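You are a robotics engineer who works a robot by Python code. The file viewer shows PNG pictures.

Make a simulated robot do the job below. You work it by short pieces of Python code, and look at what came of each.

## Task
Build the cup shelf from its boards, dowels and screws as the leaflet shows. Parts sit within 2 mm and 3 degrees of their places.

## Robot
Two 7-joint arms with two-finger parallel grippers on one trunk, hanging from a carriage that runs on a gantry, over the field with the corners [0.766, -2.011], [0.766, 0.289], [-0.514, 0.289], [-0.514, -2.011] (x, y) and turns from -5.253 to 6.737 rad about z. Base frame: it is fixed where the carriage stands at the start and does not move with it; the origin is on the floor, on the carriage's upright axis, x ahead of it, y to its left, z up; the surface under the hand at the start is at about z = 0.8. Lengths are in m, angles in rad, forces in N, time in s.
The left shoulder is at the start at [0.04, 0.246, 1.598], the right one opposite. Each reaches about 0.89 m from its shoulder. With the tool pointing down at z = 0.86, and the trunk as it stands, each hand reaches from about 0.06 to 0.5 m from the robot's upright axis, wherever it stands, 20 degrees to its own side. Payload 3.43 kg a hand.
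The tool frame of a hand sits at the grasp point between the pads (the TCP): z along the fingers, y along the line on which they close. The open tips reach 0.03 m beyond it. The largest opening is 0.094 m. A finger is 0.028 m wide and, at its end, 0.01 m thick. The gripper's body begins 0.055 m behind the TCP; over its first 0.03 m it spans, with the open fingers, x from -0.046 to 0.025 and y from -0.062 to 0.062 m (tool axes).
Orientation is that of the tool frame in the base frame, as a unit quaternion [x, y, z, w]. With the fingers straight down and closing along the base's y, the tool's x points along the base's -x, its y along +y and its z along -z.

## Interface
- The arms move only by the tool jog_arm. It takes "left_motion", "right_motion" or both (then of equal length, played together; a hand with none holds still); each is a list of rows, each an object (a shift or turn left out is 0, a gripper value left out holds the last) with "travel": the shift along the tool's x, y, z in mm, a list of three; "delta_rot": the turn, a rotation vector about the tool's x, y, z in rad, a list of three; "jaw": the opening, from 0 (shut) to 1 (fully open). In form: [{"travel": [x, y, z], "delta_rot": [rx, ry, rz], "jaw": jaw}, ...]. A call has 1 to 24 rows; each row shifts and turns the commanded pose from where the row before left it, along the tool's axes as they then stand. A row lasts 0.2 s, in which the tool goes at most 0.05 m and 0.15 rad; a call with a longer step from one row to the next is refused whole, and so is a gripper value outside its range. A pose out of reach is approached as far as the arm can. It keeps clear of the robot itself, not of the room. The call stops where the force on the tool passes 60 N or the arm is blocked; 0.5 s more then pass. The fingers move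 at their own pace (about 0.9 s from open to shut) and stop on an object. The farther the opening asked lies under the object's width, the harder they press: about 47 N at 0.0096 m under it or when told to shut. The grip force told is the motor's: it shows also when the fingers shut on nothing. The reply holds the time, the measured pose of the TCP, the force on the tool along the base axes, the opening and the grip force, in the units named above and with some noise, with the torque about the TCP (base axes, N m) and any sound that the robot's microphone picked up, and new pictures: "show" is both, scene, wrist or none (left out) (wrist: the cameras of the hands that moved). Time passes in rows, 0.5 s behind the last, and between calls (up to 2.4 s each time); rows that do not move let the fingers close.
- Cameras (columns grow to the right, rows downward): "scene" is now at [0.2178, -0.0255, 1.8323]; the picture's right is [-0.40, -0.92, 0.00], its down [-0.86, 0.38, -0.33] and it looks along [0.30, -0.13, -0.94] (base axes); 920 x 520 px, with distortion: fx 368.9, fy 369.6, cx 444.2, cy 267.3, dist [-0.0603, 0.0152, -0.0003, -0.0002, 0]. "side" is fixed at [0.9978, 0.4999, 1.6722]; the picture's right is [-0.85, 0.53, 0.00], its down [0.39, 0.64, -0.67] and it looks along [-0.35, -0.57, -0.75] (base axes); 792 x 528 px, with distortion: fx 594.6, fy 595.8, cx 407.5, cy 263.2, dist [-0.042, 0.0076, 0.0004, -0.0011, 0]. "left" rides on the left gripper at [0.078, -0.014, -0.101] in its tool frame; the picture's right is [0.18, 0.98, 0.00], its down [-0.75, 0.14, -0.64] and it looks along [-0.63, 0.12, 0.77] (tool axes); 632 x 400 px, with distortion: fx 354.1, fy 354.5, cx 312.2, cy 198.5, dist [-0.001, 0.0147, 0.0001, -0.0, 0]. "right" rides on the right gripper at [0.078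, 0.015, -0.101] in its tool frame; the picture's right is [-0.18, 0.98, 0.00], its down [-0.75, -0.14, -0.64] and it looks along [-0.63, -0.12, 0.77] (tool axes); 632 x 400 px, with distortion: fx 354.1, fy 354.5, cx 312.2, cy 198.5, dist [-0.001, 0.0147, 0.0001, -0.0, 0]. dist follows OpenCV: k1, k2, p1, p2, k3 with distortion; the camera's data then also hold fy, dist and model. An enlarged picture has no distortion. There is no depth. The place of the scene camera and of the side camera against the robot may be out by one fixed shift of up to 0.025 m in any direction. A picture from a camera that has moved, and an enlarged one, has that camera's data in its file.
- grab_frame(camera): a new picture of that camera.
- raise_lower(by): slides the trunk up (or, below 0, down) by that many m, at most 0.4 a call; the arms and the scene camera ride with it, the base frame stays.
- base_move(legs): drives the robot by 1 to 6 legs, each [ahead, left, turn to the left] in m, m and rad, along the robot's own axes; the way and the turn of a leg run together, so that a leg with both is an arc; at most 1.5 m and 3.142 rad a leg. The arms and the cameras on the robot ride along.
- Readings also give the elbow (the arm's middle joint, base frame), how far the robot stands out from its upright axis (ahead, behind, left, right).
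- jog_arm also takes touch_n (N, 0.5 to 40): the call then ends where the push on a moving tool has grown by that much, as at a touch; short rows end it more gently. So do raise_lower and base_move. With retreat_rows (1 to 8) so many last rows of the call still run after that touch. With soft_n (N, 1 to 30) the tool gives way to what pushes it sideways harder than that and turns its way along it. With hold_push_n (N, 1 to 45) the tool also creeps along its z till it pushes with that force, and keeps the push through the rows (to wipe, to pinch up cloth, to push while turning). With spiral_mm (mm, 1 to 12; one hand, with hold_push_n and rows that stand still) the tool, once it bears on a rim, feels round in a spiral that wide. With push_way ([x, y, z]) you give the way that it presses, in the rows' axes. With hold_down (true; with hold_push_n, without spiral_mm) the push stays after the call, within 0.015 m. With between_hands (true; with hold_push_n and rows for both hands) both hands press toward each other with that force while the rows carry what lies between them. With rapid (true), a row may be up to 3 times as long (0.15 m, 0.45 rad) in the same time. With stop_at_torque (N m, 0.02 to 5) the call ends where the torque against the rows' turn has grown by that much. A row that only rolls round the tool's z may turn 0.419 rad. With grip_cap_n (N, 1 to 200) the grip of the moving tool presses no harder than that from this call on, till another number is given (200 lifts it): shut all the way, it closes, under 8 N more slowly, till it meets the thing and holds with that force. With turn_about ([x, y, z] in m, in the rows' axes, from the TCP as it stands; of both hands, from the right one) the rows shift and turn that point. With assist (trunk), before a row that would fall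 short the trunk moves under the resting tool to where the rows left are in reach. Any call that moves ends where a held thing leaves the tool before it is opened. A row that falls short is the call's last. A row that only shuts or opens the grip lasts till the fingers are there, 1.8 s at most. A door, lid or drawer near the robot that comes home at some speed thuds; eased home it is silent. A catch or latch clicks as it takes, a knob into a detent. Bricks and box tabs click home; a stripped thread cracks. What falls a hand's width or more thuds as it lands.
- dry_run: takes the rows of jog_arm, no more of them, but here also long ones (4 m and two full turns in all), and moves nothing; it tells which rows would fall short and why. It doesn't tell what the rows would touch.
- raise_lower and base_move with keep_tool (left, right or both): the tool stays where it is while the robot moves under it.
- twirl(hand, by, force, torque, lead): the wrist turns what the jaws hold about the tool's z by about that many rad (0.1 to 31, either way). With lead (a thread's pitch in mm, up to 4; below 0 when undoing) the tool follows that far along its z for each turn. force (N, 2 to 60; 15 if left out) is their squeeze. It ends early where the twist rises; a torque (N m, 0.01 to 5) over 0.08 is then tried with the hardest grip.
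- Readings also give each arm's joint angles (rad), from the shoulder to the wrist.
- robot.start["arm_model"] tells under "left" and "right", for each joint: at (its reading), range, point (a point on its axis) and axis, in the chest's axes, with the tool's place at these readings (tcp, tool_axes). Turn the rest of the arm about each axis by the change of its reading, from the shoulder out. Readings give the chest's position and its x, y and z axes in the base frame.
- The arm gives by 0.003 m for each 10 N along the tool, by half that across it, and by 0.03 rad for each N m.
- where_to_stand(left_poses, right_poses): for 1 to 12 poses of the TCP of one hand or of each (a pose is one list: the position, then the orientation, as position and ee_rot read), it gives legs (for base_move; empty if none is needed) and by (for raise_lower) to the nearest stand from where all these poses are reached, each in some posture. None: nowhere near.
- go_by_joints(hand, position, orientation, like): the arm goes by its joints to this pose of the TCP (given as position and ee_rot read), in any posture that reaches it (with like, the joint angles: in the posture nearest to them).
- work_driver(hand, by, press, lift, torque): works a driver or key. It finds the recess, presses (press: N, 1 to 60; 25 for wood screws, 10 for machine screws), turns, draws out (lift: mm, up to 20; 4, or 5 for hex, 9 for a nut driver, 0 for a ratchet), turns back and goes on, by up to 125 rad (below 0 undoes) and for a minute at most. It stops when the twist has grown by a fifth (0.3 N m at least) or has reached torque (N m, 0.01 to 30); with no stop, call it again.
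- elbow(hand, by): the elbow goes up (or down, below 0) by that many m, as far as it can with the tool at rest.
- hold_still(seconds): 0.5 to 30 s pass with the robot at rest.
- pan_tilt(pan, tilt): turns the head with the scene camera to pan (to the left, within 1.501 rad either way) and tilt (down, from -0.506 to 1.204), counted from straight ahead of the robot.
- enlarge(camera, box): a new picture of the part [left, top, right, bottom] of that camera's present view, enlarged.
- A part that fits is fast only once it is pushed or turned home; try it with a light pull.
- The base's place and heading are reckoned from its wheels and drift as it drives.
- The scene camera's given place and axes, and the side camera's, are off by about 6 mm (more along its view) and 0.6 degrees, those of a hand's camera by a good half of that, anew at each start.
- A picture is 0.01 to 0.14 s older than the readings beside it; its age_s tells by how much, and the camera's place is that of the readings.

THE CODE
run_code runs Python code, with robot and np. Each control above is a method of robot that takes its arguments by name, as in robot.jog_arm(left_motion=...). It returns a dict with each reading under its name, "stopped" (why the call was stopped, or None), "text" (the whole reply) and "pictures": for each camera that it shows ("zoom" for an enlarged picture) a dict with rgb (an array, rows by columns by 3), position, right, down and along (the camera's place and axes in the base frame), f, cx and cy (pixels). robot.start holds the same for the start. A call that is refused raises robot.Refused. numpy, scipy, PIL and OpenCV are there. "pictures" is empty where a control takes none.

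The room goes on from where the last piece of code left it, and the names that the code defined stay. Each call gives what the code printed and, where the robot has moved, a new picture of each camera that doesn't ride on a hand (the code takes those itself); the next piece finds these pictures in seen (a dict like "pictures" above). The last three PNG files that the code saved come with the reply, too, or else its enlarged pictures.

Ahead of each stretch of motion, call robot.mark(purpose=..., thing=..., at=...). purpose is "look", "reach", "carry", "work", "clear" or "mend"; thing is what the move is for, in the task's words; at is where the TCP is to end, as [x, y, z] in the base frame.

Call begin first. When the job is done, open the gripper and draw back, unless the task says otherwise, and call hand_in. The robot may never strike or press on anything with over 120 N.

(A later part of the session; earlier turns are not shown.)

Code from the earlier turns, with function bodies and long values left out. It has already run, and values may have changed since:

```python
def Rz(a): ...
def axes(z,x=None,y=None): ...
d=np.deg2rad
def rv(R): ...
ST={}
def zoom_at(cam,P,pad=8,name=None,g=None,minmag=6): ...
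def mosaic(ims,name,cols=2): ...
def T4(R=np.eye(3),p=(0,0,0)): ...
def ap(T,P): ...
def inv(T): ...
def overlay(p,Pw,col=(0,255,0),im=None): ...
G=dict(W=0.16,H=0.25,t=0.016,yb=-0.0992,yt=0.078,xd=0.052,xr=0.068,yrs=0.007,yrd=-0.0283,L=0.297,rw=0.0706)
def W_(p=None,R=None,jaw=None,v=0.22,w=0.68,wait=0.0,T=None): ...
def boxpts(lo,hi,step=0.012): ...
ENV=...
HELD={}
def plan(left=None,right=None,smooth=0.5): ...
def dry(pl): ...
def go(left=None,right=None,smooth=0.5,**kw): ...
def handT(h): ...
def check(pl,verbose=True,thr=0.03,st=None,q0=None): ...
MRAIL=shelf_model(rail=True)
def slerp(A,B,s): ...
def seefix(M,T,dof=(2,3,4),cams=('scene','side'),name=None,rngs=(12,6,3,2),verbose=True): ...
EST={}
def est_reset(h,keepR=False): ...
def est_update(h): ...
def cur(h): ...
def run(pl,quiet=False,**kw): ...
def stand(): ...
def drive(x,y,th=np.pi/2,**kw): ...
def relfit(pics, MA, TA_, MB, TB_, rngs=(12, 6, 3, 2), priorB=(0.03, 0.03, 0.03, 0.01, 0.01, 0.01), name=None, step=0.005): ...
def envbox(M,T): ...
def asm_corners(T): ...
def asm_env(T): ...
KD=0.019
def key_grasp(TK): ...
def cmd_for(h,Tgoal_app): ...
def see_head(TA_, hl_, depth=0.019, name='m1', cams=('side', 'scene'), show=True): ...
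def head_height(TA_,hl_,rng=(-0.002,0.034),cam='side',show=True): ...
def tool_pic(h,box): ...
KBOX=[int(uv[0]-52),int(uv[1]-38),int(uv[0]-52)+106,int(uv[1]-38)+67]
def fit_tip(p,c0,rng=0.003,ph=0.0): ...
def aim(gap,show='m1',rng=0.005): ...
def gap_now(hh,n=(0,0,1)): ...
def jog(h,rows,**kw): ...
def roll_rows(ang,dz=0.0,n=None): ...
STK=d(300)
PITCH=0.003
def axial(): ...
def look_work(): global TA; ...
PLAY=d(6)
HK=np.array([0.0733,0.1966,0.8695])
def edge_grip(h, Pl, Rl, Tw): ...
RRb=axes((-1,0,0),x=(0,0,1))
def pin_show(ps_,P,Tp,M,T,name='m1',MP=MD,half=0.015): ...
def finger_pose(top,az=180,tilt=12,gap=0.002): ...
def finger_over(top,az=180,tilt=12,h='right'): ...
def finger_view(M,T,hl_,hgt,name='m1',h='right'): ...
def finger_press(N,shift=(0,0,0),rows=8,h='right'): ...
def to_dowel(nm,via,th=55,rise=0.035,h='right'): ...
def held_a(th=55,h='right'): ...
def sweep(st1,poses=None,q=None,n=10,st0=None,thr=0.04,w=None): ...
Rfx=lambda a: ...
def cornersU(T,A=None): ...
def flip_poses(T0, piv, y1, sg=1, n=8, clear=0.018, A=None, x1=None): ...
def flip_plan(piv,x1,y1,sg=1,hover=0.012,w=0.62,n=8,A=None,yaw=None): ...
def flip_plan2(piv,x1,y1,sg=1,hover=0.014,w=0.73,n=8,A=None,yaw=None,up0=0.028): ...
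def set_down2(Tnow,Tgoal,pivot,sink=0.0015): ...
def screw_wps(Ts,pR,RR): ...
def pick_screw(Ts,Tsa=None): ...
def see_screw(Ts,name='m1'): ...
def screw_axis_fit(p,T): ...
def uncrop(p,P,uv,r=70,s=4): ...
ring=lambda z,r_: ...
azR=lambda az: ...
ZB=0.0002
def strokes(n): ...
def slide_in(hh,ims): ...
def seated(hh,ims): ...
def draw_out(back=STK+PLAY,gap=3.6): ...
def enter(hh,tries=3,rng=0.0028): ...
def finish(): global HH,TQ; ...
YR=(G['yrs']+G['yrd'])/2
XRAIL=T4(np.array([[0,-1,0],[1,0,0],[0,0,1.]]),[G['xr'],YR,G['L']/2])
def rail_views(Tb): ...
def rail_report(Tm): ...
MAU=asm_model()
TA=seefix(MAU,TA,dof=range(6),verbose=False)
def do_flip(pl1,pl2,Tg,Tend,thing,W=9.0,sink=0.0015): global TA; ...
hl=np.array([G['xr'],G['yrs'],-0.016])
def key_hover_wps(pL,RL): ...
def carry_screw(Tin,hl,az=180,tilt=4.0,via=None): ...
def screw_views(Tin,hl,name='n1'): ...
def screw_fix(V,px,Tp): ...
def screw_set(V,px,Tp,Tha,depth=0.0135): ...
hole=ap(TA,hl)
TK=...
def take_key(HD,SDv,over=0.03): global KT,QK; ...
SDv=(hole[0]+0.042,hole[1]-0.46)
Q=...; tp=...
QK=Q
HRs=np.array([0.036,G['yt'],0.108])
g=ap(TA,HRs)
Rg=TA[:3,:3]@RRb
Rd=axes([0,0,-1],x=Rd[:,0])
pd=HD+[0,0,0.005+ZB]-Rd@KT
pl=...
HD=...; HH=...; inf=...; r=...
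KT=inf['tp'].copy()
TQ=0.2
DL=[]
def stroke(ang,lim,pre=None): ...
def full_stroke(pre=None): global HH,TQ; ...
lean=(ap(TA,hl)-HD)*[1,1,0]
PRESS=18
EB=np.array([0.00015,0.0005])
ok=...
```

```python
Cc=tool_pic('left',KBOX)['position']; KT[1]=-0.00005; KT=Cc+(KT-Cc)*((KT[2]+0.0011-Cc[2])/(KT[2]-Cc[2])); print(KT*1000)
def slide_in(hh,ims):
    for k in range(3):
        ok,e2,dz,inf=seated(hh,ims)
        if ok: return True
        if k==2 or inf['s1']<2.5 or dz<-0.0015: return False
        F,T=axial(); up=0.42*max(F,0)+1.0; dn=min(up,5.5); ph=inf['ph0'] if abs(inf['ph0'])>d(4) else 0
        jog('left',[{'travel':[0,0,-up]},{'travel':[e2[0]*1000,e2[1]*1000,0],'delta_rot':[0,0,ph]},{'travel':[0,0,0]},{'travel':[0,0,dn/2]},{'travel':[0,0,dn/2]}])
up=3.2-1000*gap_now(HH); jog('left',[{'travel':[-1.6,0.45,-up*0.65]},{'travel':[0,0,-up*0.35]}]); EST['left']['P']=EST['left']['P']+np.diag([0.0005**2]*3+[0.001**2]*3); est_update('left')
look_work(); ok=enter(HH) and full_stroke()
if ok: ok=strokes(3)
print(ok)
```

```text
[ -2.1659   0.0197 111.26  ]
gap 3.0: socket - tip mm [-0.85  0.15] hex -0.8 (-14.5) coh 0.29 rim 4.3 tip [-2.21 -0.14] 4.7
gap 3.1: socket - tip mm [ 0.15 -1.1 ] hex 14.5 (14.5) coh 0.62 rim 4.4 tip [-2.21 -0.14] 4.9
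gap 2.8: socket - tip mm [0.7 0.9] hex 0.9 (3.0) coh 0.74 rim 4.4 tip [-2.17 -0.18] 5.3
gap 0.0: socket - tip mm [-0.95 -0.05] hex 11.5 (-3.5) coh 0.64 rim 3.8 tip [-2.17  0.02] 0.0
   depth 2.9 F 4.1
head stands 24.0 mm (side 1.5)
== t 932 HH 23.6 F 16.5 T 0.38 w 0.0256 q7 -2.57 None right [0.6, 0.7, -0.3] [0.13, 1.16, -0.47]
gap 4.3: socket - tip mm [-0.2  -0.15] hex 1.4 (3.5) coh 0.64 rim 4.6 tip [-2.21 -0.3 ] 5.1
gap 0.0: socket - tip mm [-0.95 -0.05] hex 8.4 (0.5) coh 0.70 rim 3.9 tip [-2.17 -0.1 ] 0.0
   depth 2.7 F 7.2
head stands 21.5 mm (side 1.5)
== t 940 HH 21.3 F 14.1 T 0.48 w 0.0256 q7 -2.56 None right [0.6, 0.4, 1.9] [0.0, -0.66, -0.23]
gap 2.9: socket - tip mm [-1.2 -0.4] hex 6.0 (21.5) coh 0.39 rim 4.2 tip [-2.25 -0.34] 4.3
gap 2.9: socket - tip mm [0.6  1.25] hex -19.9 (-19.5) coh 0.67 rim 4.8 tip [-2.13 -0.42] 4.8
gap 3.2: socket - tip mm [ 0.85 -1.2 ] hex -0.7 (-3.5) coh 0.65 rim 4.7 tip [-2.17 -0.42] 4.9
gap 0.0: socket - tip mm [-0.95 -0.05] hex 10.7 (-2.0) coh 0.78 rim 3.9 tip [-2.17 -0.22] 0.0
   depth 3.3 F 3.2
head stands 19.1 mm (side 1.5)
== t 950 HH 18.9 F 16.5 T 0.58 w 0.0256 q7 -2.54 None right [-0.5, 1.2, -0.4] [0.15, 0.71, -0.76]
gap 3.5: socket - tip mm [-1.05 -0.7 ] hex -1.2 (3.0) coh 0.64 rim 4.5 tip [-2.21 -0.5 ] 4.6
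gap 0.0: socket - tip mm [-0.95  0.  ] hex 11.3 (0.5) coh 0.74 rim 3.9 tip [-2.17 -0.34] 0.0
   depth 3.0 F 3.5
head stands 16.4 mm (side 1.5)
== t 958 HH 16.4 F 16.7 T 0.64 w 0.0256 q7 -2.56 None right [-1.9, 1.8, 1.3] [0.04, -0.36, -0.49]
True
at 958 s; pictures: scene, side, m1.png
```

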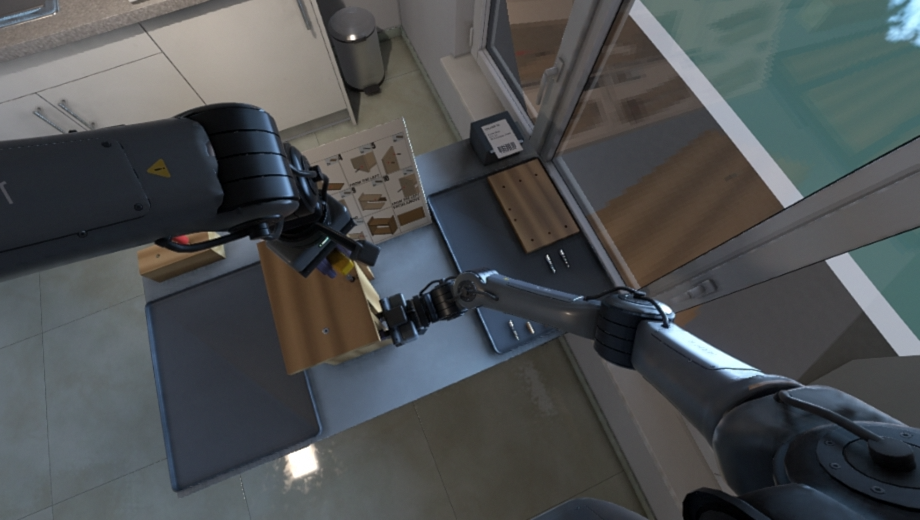

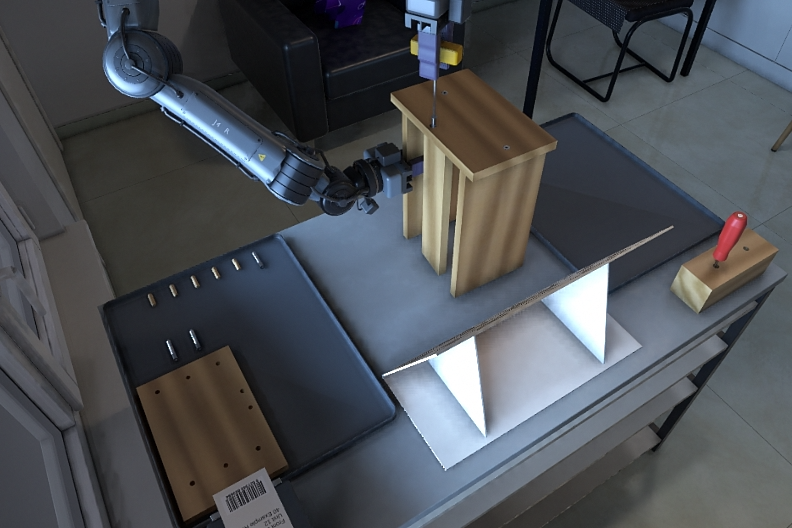

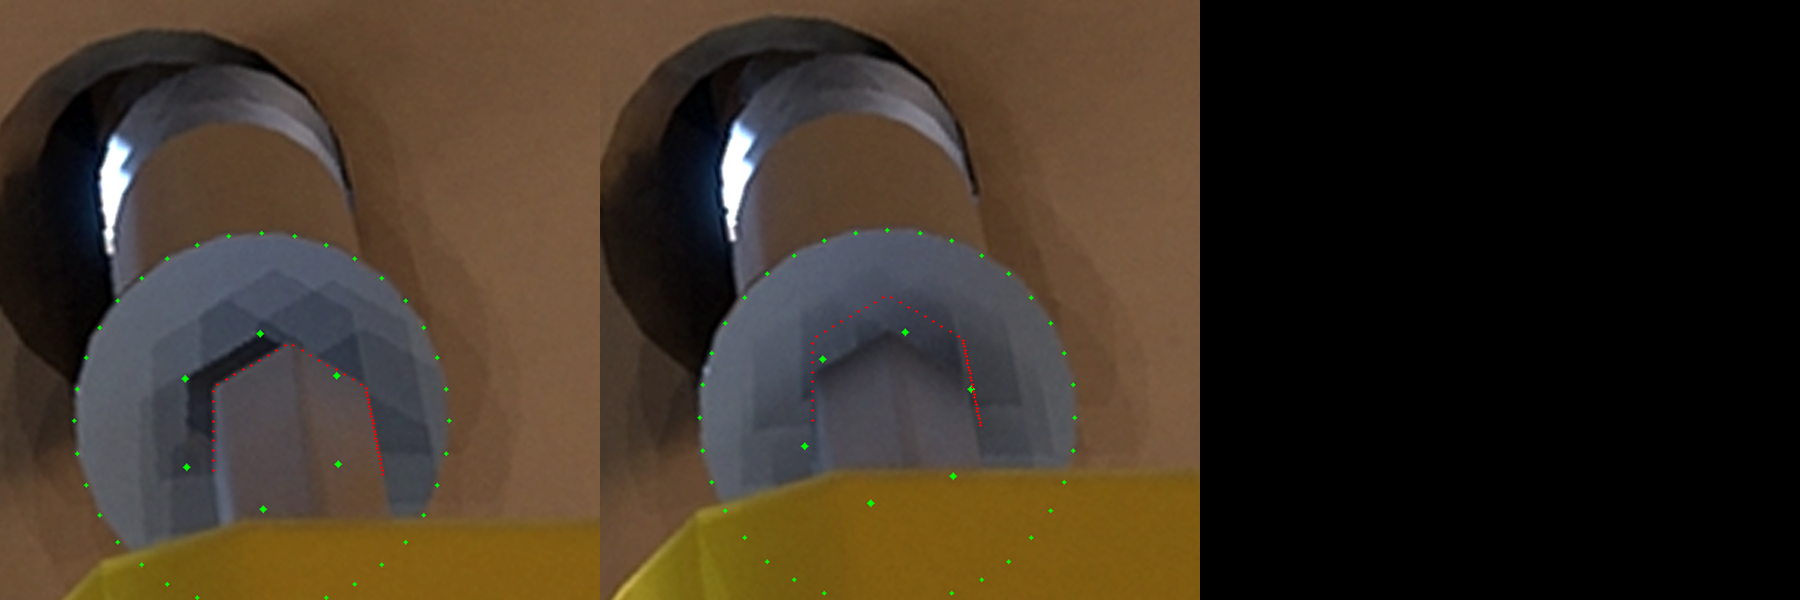

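```python
HD=see_head(TA,hl,depth=0.05-HH,name='n1')
Trl=TA@XRAIL; TAu=seefix(MAU,TA,dof=range(6),verbose=False)
Tm=relfit([zoom_at('side',asm_corners(TA),5),zoom_at('scene',asm_corners(TA),5),zoom_at('side',ap(TA,[[0.068,-0.01,0.03]]),30)],MAU,TAu,MRAIL,TAu@XRAIL,rngs=(6,4,2),name='n2')
E=ap(inv(TAu)@Tm,[[-0.01765,0,-0.1485],[0.01765,0,-0.1485],[0,0,0.1485]])-ap(XRAIL,[[-0.01765,0,-0.1485],[0.01765,0,-0.1485],[0,0,0.1485]]); print(np.round(1000*E,2)); print(np.round(np.rad2deg(rv(cur('left')[1]@axes([0,0,-1],x=cur('left')[1][:,0]).T)),2),ST['left_wrist_force'])
```

```text
head [ 0.5573 -0.1543  1.13  ] err mm 0.37 from hole mm [-2.   0.3 16.2]
   side 488:0.13 163:0.20 | scene 202:0.10 10:0.07 | side 154:0.18 49:0.50
[[ 0.05  0.61  0.23]
 [-2.22  0.54  0.26]
 [-1.52  0.29  0.24]]
[0.09 0.07 0.  ] [-0.3, -3.1, 16.7]
at 958 s; pictures: n1.png, n2.png
```

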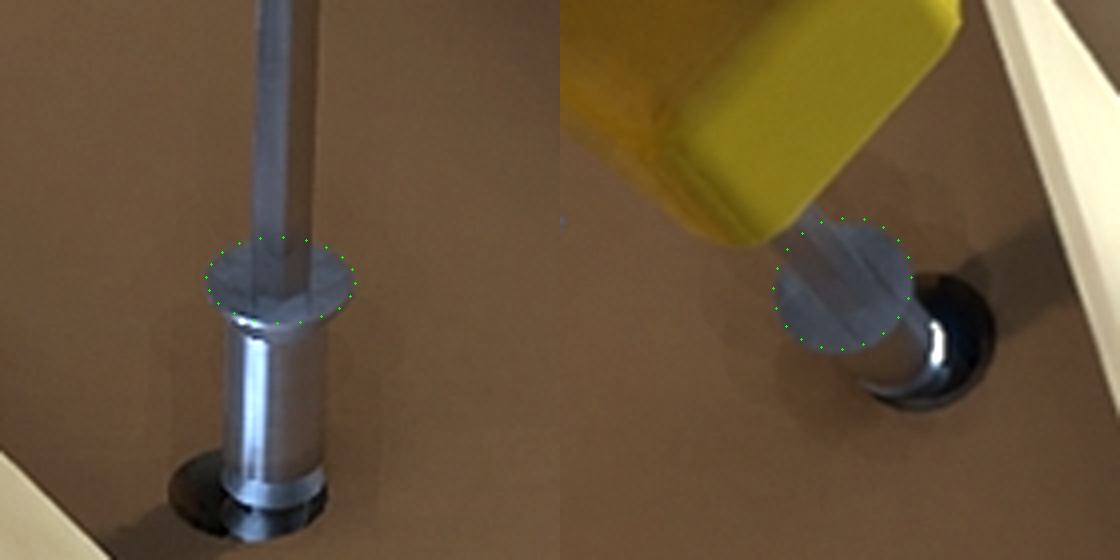

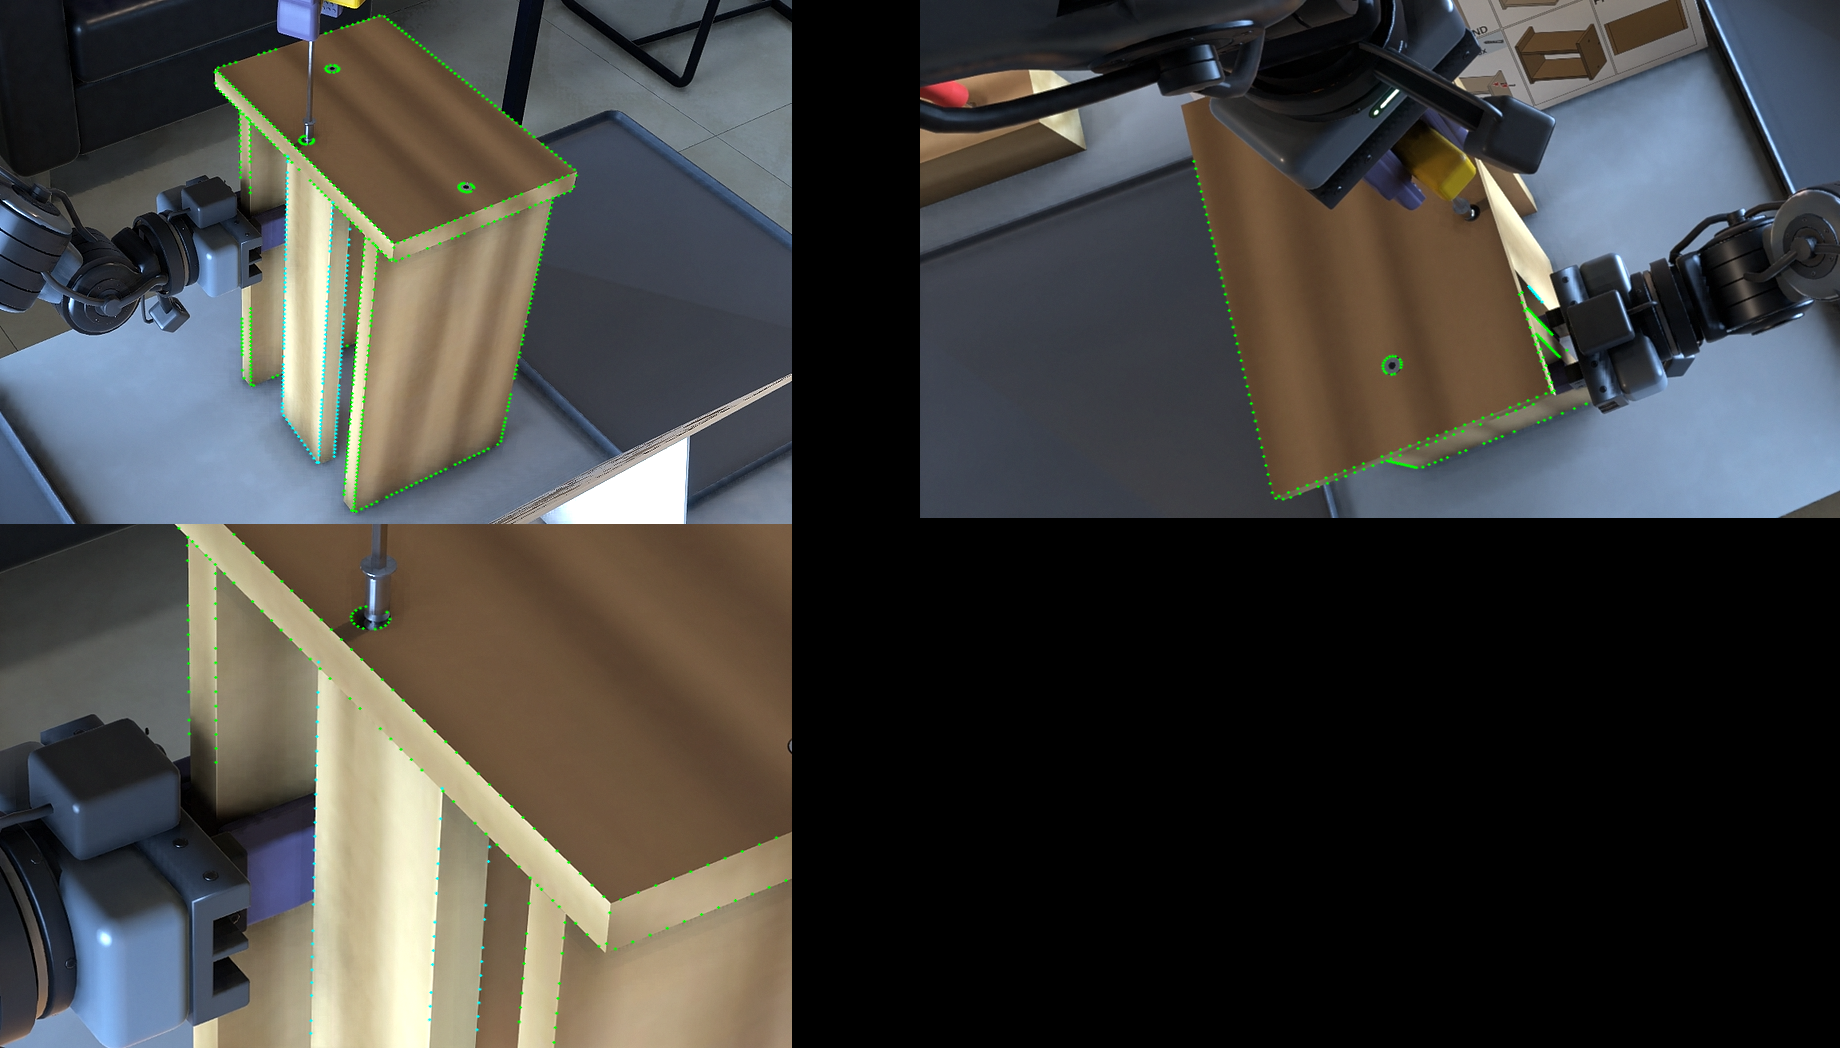

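```python
draw_out(); TA=seefix(MAU,TA,dof=range(6),verbose=False); asm_env(TA); est_reset('right')
def rail_fit(name=None):
    Tm=relfit([zoom_at('side',asm_corners(TA),5),zoom_at('scene',asm_corners(TA),5),zoom_at('side',ap(TA,[[0.068,-0.01,0.03]]),30)],MAU,TA,MRAIL,TA@XRAIL,rngs=(8,4,2),name=name)
    Pq=[[-0.01765,0,-0.1485],[0.01765,0,-0.1485],[0,0,0.1485]]; E=ap(inv(TA)@Tm,Pq)-ap(XRAIL,Pq); print('rail off mm',np.round(1000*E,2).tolist()); return Tm
Tm=rail_fit(); Rg=Tm[:3,:3]@XRAIL[:3,:3].T@RRb; Rg=axes(Rg[:,2]*[1,1,0],x=[0,0,-1]); g=ap(Tm@inv(XRAIL),[0.064,YR,0.10]); pr,Rr=cur('right'); ENV['rail']=envbox(MRAIL,Tm)
pl=plan(right=[W_(jaw=0.45,wait=0.4),W_(pr+[0.095,0,0]),W_([pr[0]+0.10,g[1]-0.005,g[2]],Rg,jaw=0.95),W_(g-0.06*Rg[:,2],v=0.12),W_(g,v=0.1)],smooth=0.3); rep=check(pl,thr=0.02); r=dry(pl)
if 'every row' in r['text'] and all(v[0]>0.005 for v in rep.values()):
    robot.mark(purpose='mend',thing='rail (hold it square)',at=[float(v) for v in g]); r=run(pl)
    if not r['stopped']:
        Tw=Tm@inv(XRAIL); r=go(right=edge_grip('right',[0.064,YR,0.10],RRb,Tw),smooth=0.1,grip_cap_n=200)
        TA=seefix(MAU,TA,dof=range(6),verbose=False); Tm=rail_fit('n1'); HD=see_head(TA,hl,depth=0.05-HH,name='n2')
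```

```text
side 493:0.14 156:0.17 | scene 246:0.11 55:0.11 | side 149:0.17 44:0.34
rail off mm [[0.13, 0.27, 1.2], [-1.92, 0.22, 1.15], [-1.1, 0.69, 1.17]]
right 12 rows, margin 0.60 (j2@11), short 0.000, q [ 0.62  0.2  -1.15  0.7  -0.62  0.94  0.17] elbow [ 0.89 -0.37  1.23]
  near: ['right fing-rail 9mm@11', 'right fing-shB 10mm@4', 'right body-shB 11mm@0', 'right body-rail 17mm@0', 'right fing-shA 19mm@11']
dry: every row is in reach
right p [ 0.5535 -0.1408  0.9961] F [-0.1, 0.4, 0.4] T [-0.01, 0.03, 0.03] w 0.0896 gf 0 q [ 0.61  0.22 -1.17  0.73 -0.58  0.94  0.19] | off mm [-1.1 -3.4 -0.5] mrad [0. 2. 0.]
   ['time: 964.7'] chest z 1.5014
right off centre mm -3.5 mrad [-3. -2. -0.]
right p [ 0.5536 -0.1371  0.9969] F [-0.4, -2.3, 1.6] T [0.03, -0.03, 0.02] w 0.0743 gf 47 q [ 0.62  0.21 -1.18  0.71 -0.58  0.95  0.2 ] | off mm [-0.7 -0.9  0.5] mrad [1. 5. 2.]
   ['time: 966.0'] chest z 1.5014
   side 469:0.17 116:0.20 | scene 299:0.15 46:0.11 | side 164:0.21 39:0.35
rail off mm [[-0.13, 0.66, 0.61], [-2.13, 0.6, 0.63], [-0.92, 0.54, 0.62]]
head [ 0.5575 -0.1543  1.1296] err mm 0.42 from hole mm [-2.   0.2 15.8]
at 966 s; pictures: scene, side, n1.png, n2.png
```

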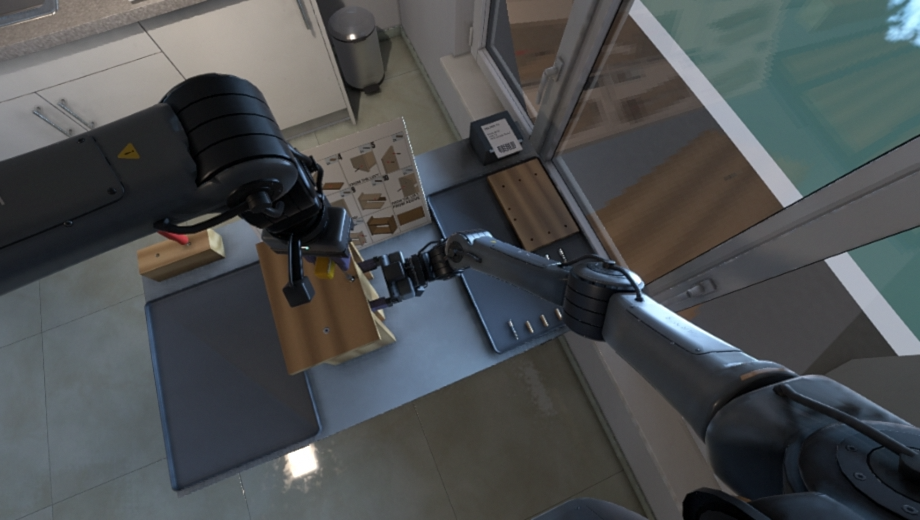

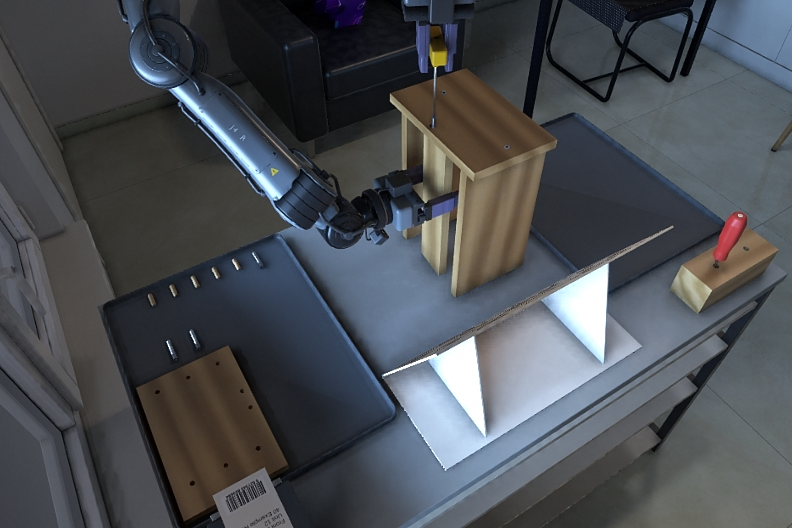

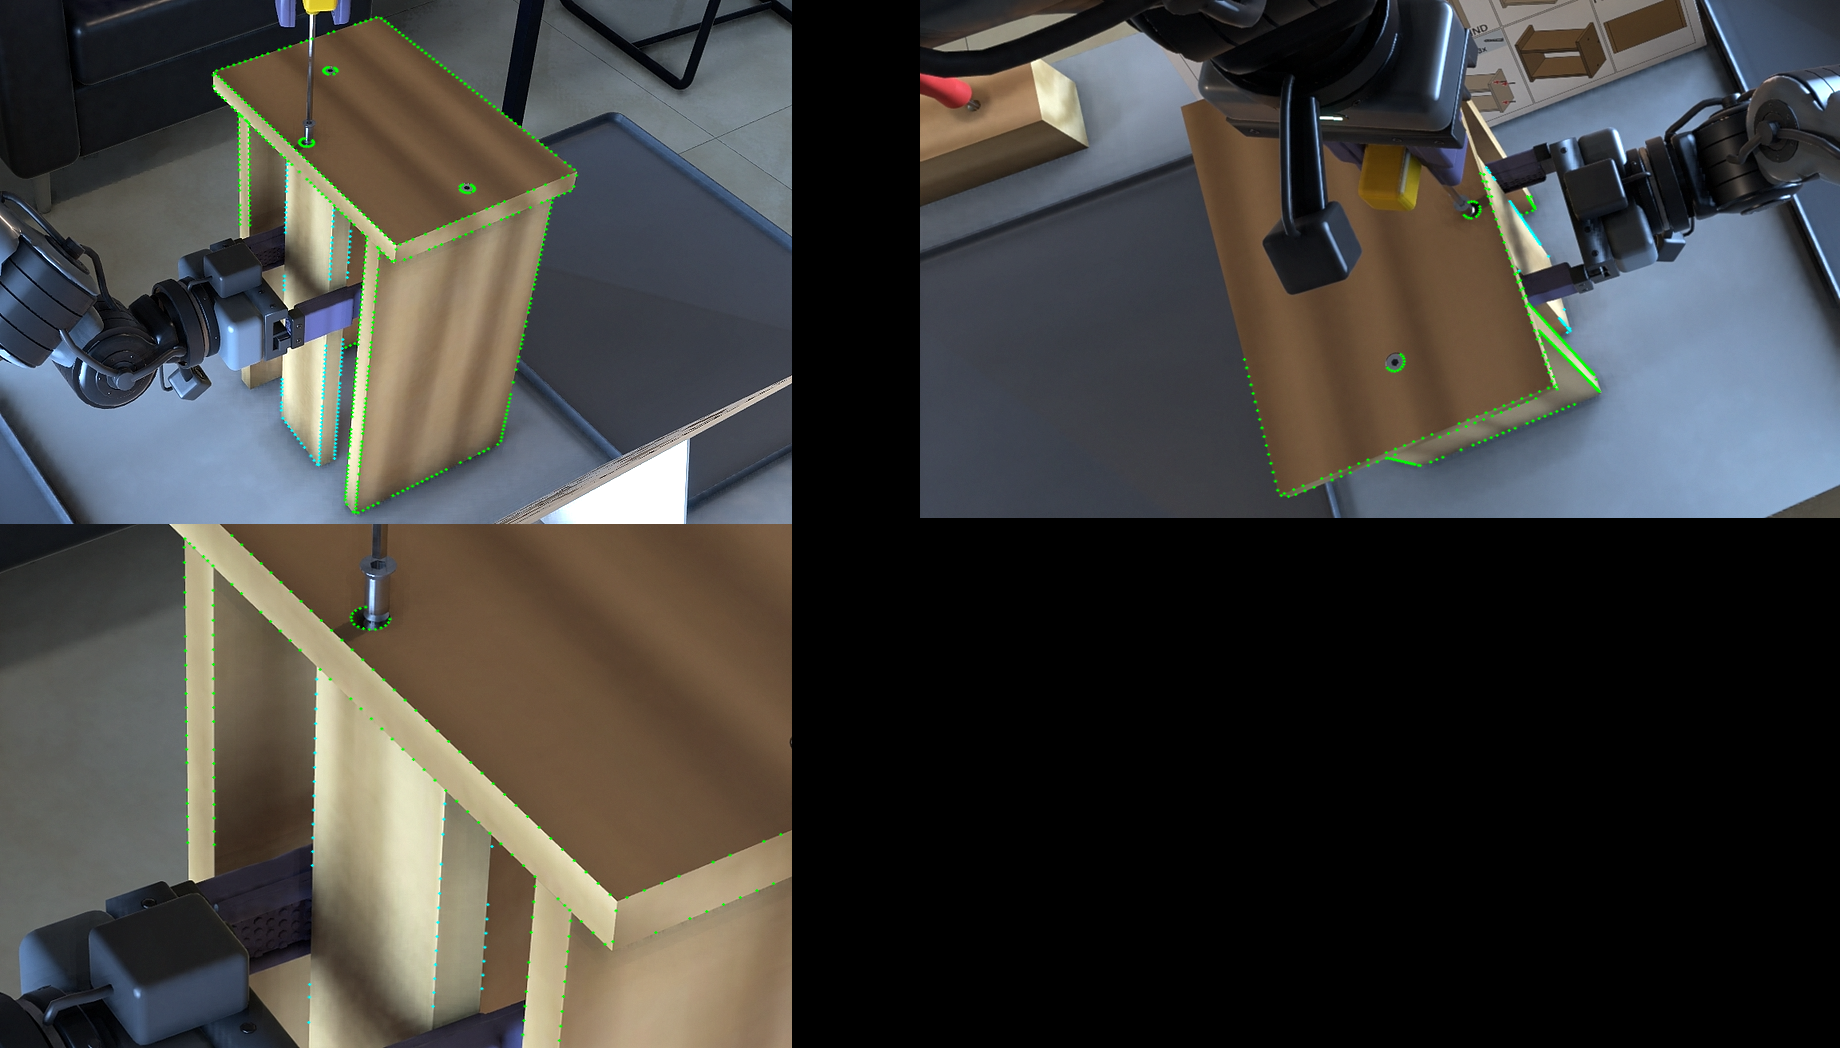

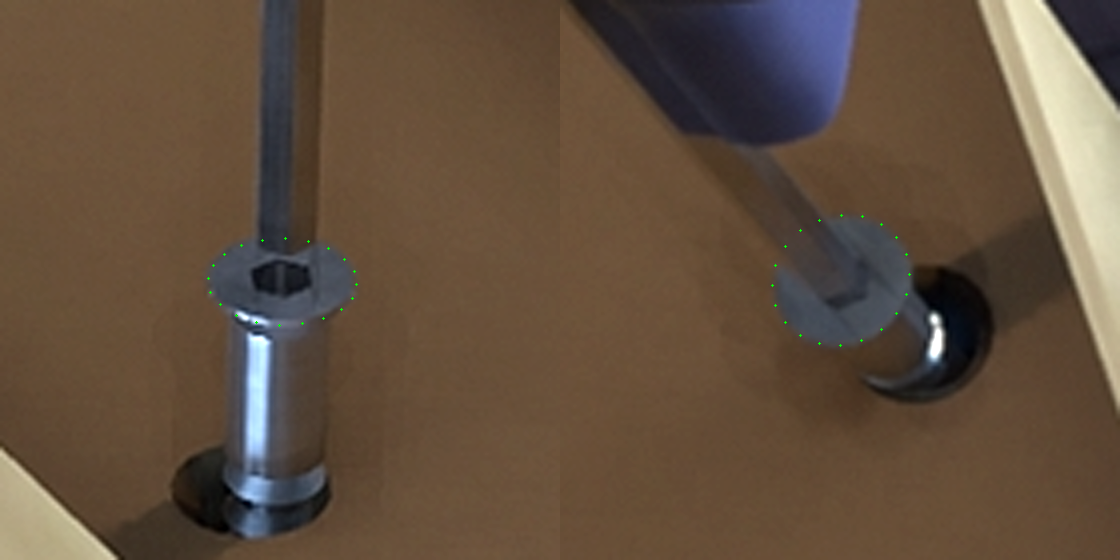

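```python
def rail_turn(deg):
    c=ap(TA,[G['xr'],G['yrd'],0]); p0,R0=cur('right'); Rr_=Rz(d(deg))
    return go(right=[W_(c+Rr_@(p0-c),Rr_@R0,w=0.12)],smooth=0.1)
robot.mark(purpose='mend',thing='rail (turn it square)',at=[float(v) for v in cur('right')[0]])
r=rail_turn(4.4); T0_=TA.copy(); TA=seefix(MAU,TA,dof=range(6),verbose=False); print(np.round(1000*(TA-T0_)[:3,3],1),np.round(np.rad2deg(rv(TA[:3,:3]@T0_[:3,:3].T)),2))
Tm=rail_fit(); HD=see_head(TA,hl,depth=0.05-HH,name='n2')
```

```text
right p [ 0.556  -0.1369  0.9969] F [-0.5, -2.9, 2.6] T [-0.05, -0.02, -0.11] w 0.0743 gf 47 q [ 0.7   0.16 -1.29  0.6  -0.59  1.07  0.21] | off mm [ 0.4 -0.3  0.6] mrad [-1.  3.  1.]
   ['time: 967.2'] chest z 1.5014
[ 1.1  0.6 -0. ] [ 0.01 -0.01  0.52]
   side 446:0.19 98:0.21 | scene 287:0.13 61:0.08 | side 168:0.18 33:0.32
rail off mm [[0.06, 0.53, 0.96], [0.37, 0.52, 0.87], [0.42, 1.25, 0.91]]
head [ 0.5613 -0.1535  1.1301] err mm 0.13 from hole mm [ 0.6 -0.2 16.3]
at 967 s; pictures: scene, side, n2.png
```

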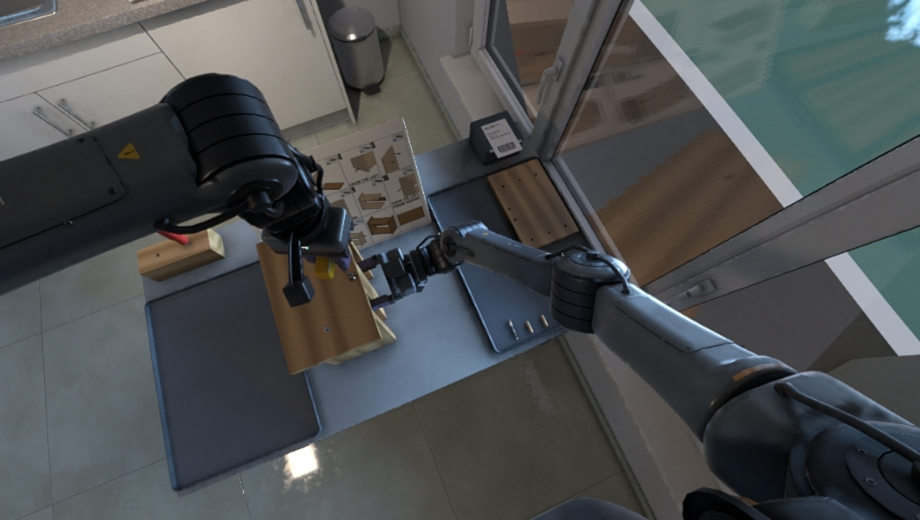

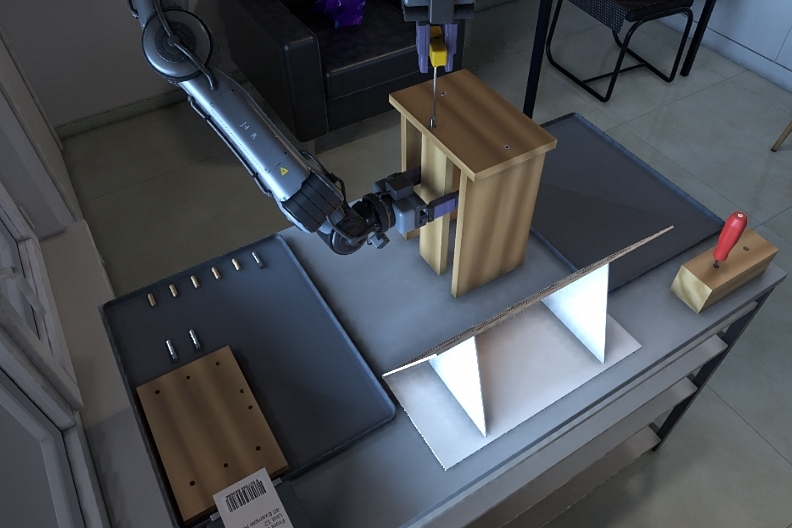

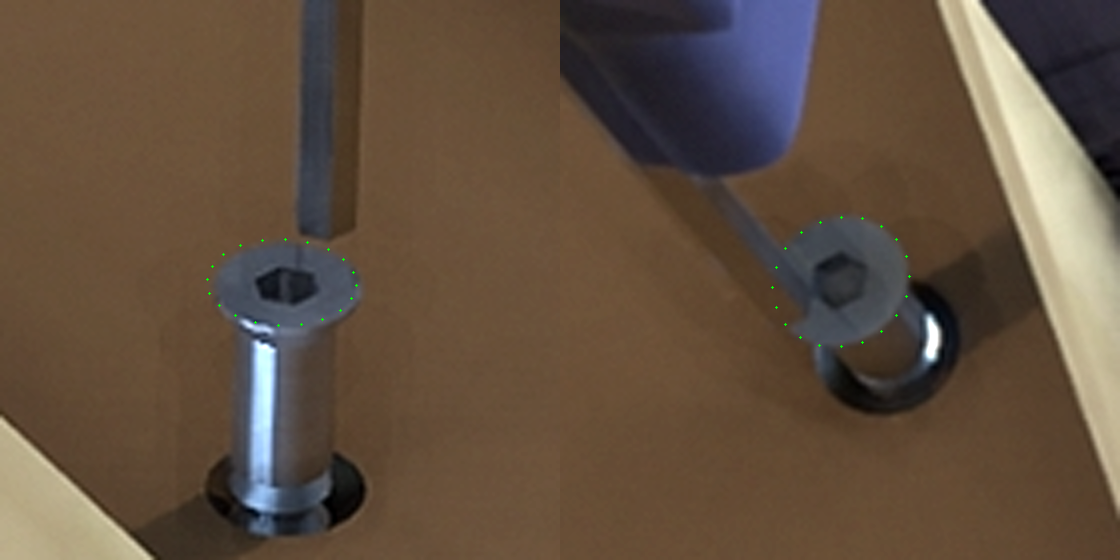

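```python
def enter(hh,tries=3,rng=0.0028,first=False):
    ims=[]; ok=False
    for k in range(tries):
        g=gap_now(hh); e,ph,im,inf=aim(g,None,rng); ims.append(im)
        if inf['s1']<2.5 or not 0.0005<g<0.013 or np.abs(e).max()>rng: print('unsure'); break
        if inf['co']<0.45: ph=inf['ph0'] if first else 0.0
        if np.linalg.norm(e)>0.0022 or g>0.0055 or abs(ph)>d(12):
            rows=[{'travel':[e[0]*500,e[1]*500,(g-0.0035)*500],'delta_rot':[0,0,ph/2]}]*2; jog('left',rows); est_update('left'); rng=0.0028; continue
        rest=g*1000+2.5+2.5-0.5; e=e+EB
        r=jog('left',[{'travel':[e[0]*1000,e[1]*1000,0.5],'delta_rot':[0,0,ph]}]+[{'travel':[0,0,rest/3]}]*3)
        ok=slide_in(hh,ims); break
    mosaic(ims,'m1',3); return ok
robot.mark(purpose='work',thing='screw',at=[float(v) for v in ap(TA,hl)+[0,0,0.107]]); HH=0.0163; asm_env(TA)
ok=enter(HH,rng=0.005) and full_stroke()
if ok: HD=see_head(TA,hl,depth=0.05-HH,name='n1')
if ok and np.linalg.norm((HD-ap(TA,hl))[:2])<0.0013:
    ok=strokes(1); HD=see_head(TA,hl,depth=0.05-HH,name='n2')
```

```text
gap 3.4: socket - tip mm [ 2.8 -3.5] hex 0.9 (-27.0) coh 0.55 rim 3.7 tip [-2.21 -0.62] 3.2
gap 2.7: socket - tip mm [-0.75  0.6 ] hex -0.9 (14.5) coh 0.59 rim 4.0 tip [-2.21 -0.62] 3.7
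gap 0.0: socket - tip mm [ 0.2 -1.1] hex -14.0 (-10.0) coh 0.31 rim 3.9 tip [-2.17 -0.42] 0.0
   depth -0.4 F 10.6
gap 0.0: socket - tip mm [ 0.6  -2.15] hex -3.9 (-6.0) coh 0.58 rim 3.9 tip [-2.17 -0.42] 0.0
   depth 0.4 F 12.5
gap 0.0: socket - tip mm [ 0.1 -1.1] hex -6.1 (-27.5) coh 0.51 rim 3.9 tip [-2.17 -0.42] 0.0
   depth -0.2 F 9.7
at 971 s; pictures: scene, side, m1.png
```

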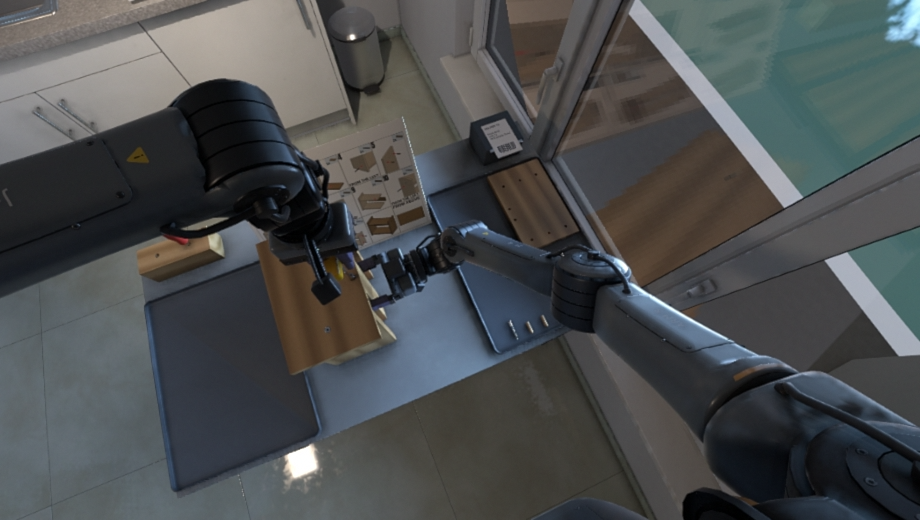

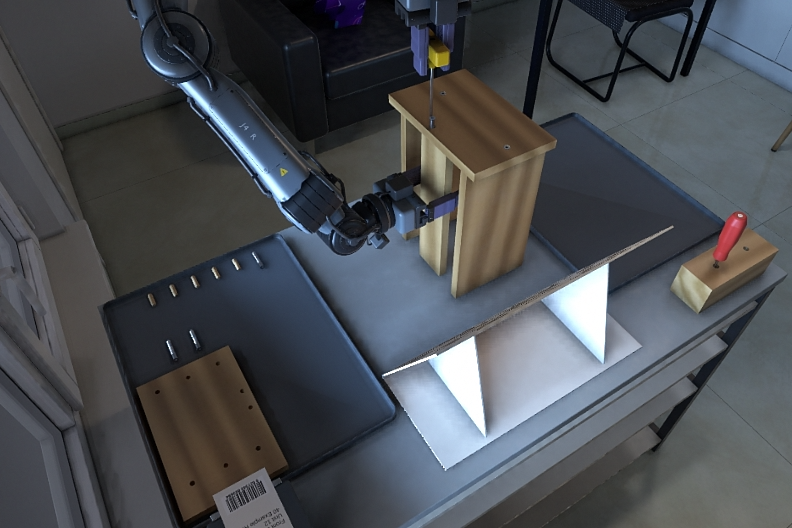

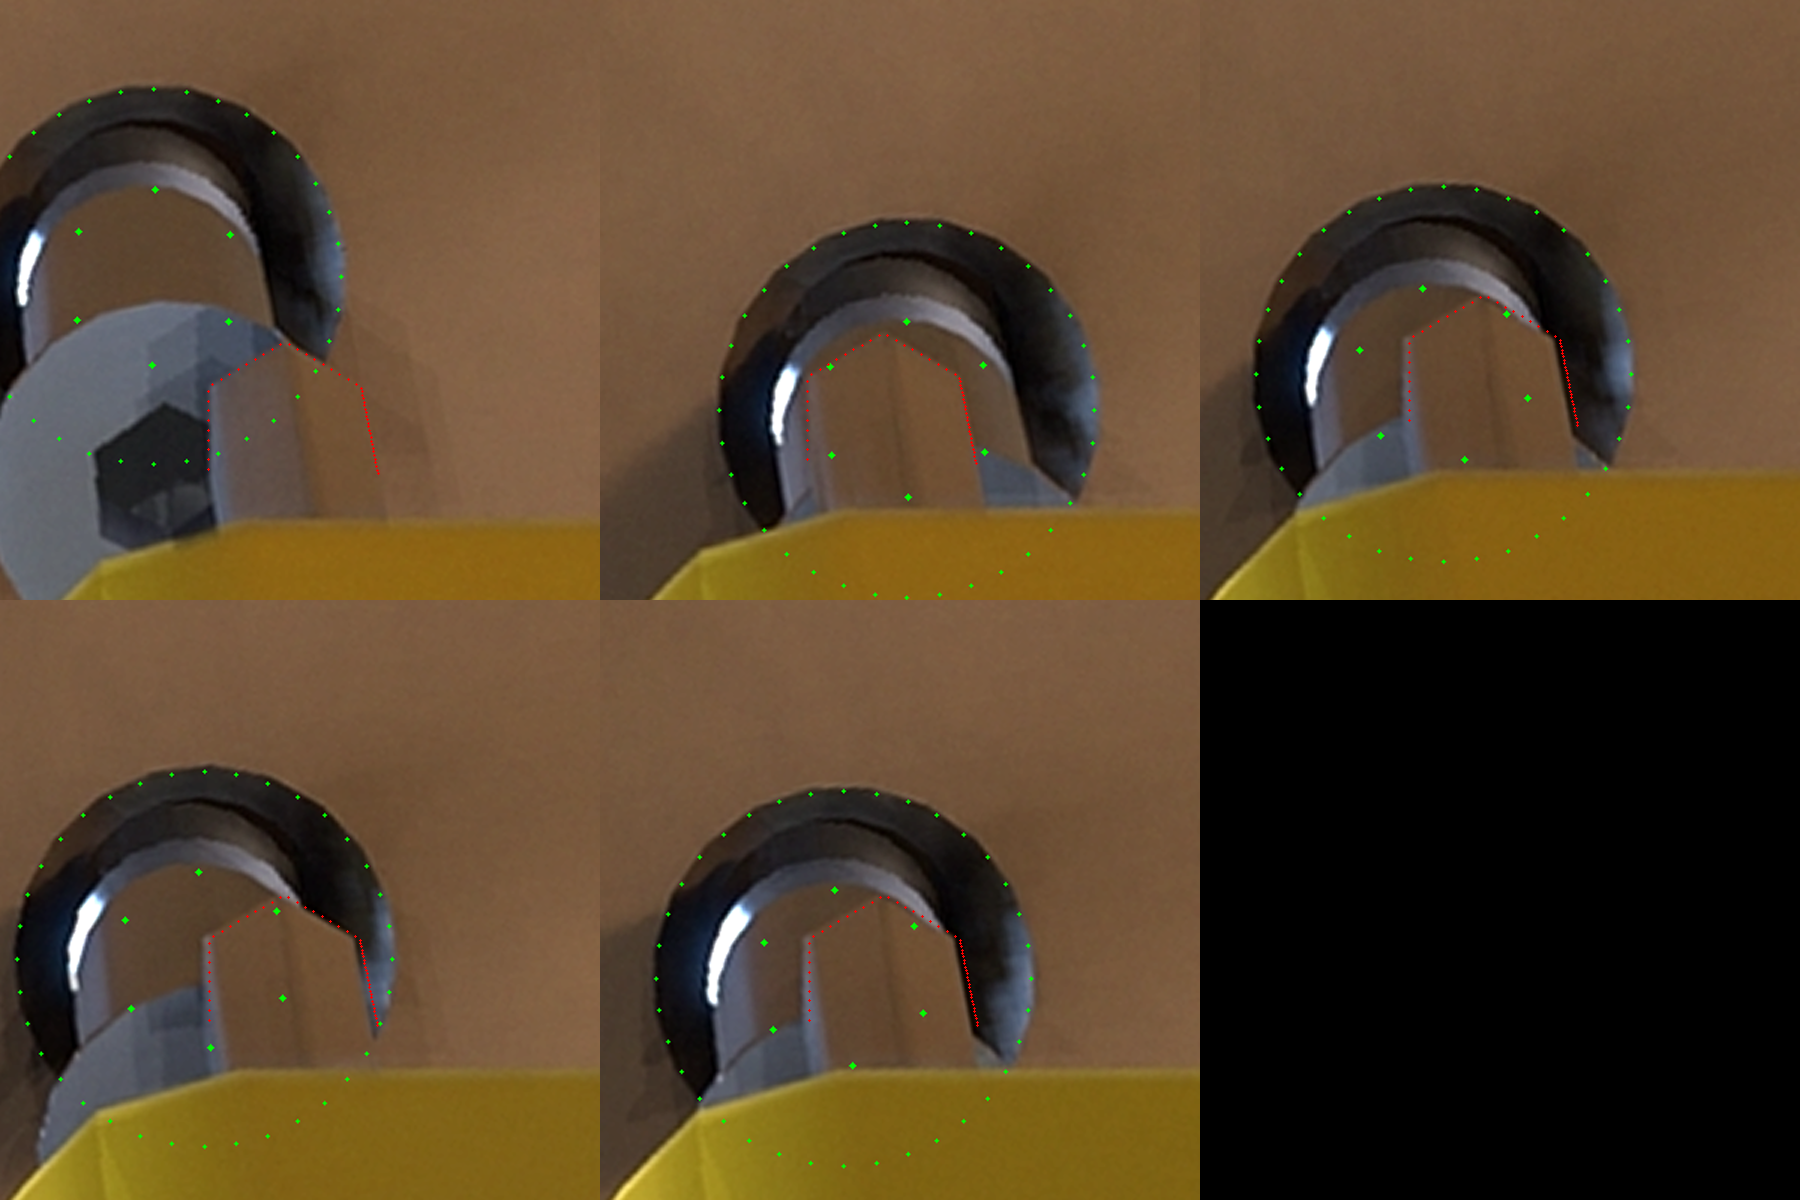

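```python
up=3.6-1000*gap_now(HH)
jog('left',[{'travel':[0,0,-up]},{'travel':[-3.0,-0.4,0],'delta_rot':[0,0,d(7)]},{'travel':[-3.0,-0.35,0],'delta_rot':[0,0,d(7)]}]); EST['left']['P']=EST['left']['P']+np.diag([0.0005**2]*3+[0.001**2]*3); est_update('left')
look_work(); HD=see_head(TA,hl,depth=0.05-HH,name='n1'); e,ph,im,inf=aim(gap_now(HH),'n2',0.0022); print(ap(inv(handT('left')),HD)-KT)
```

```text
head [ 0.5613 -0.1534  1.1294] err mm 0.20 from hole mm [-0.1 -0.1 15.6]
gap 3.8: socket - tip mm [1.15 1.25] hex -1.2 (-2.0) coh 0.71 rim 4.8 tip [-2.13 -0.62] 4.5
[-0.0016  0.0015  0.0046]
at 972 s; pictures: scene, side, n1.png, n2.png
```

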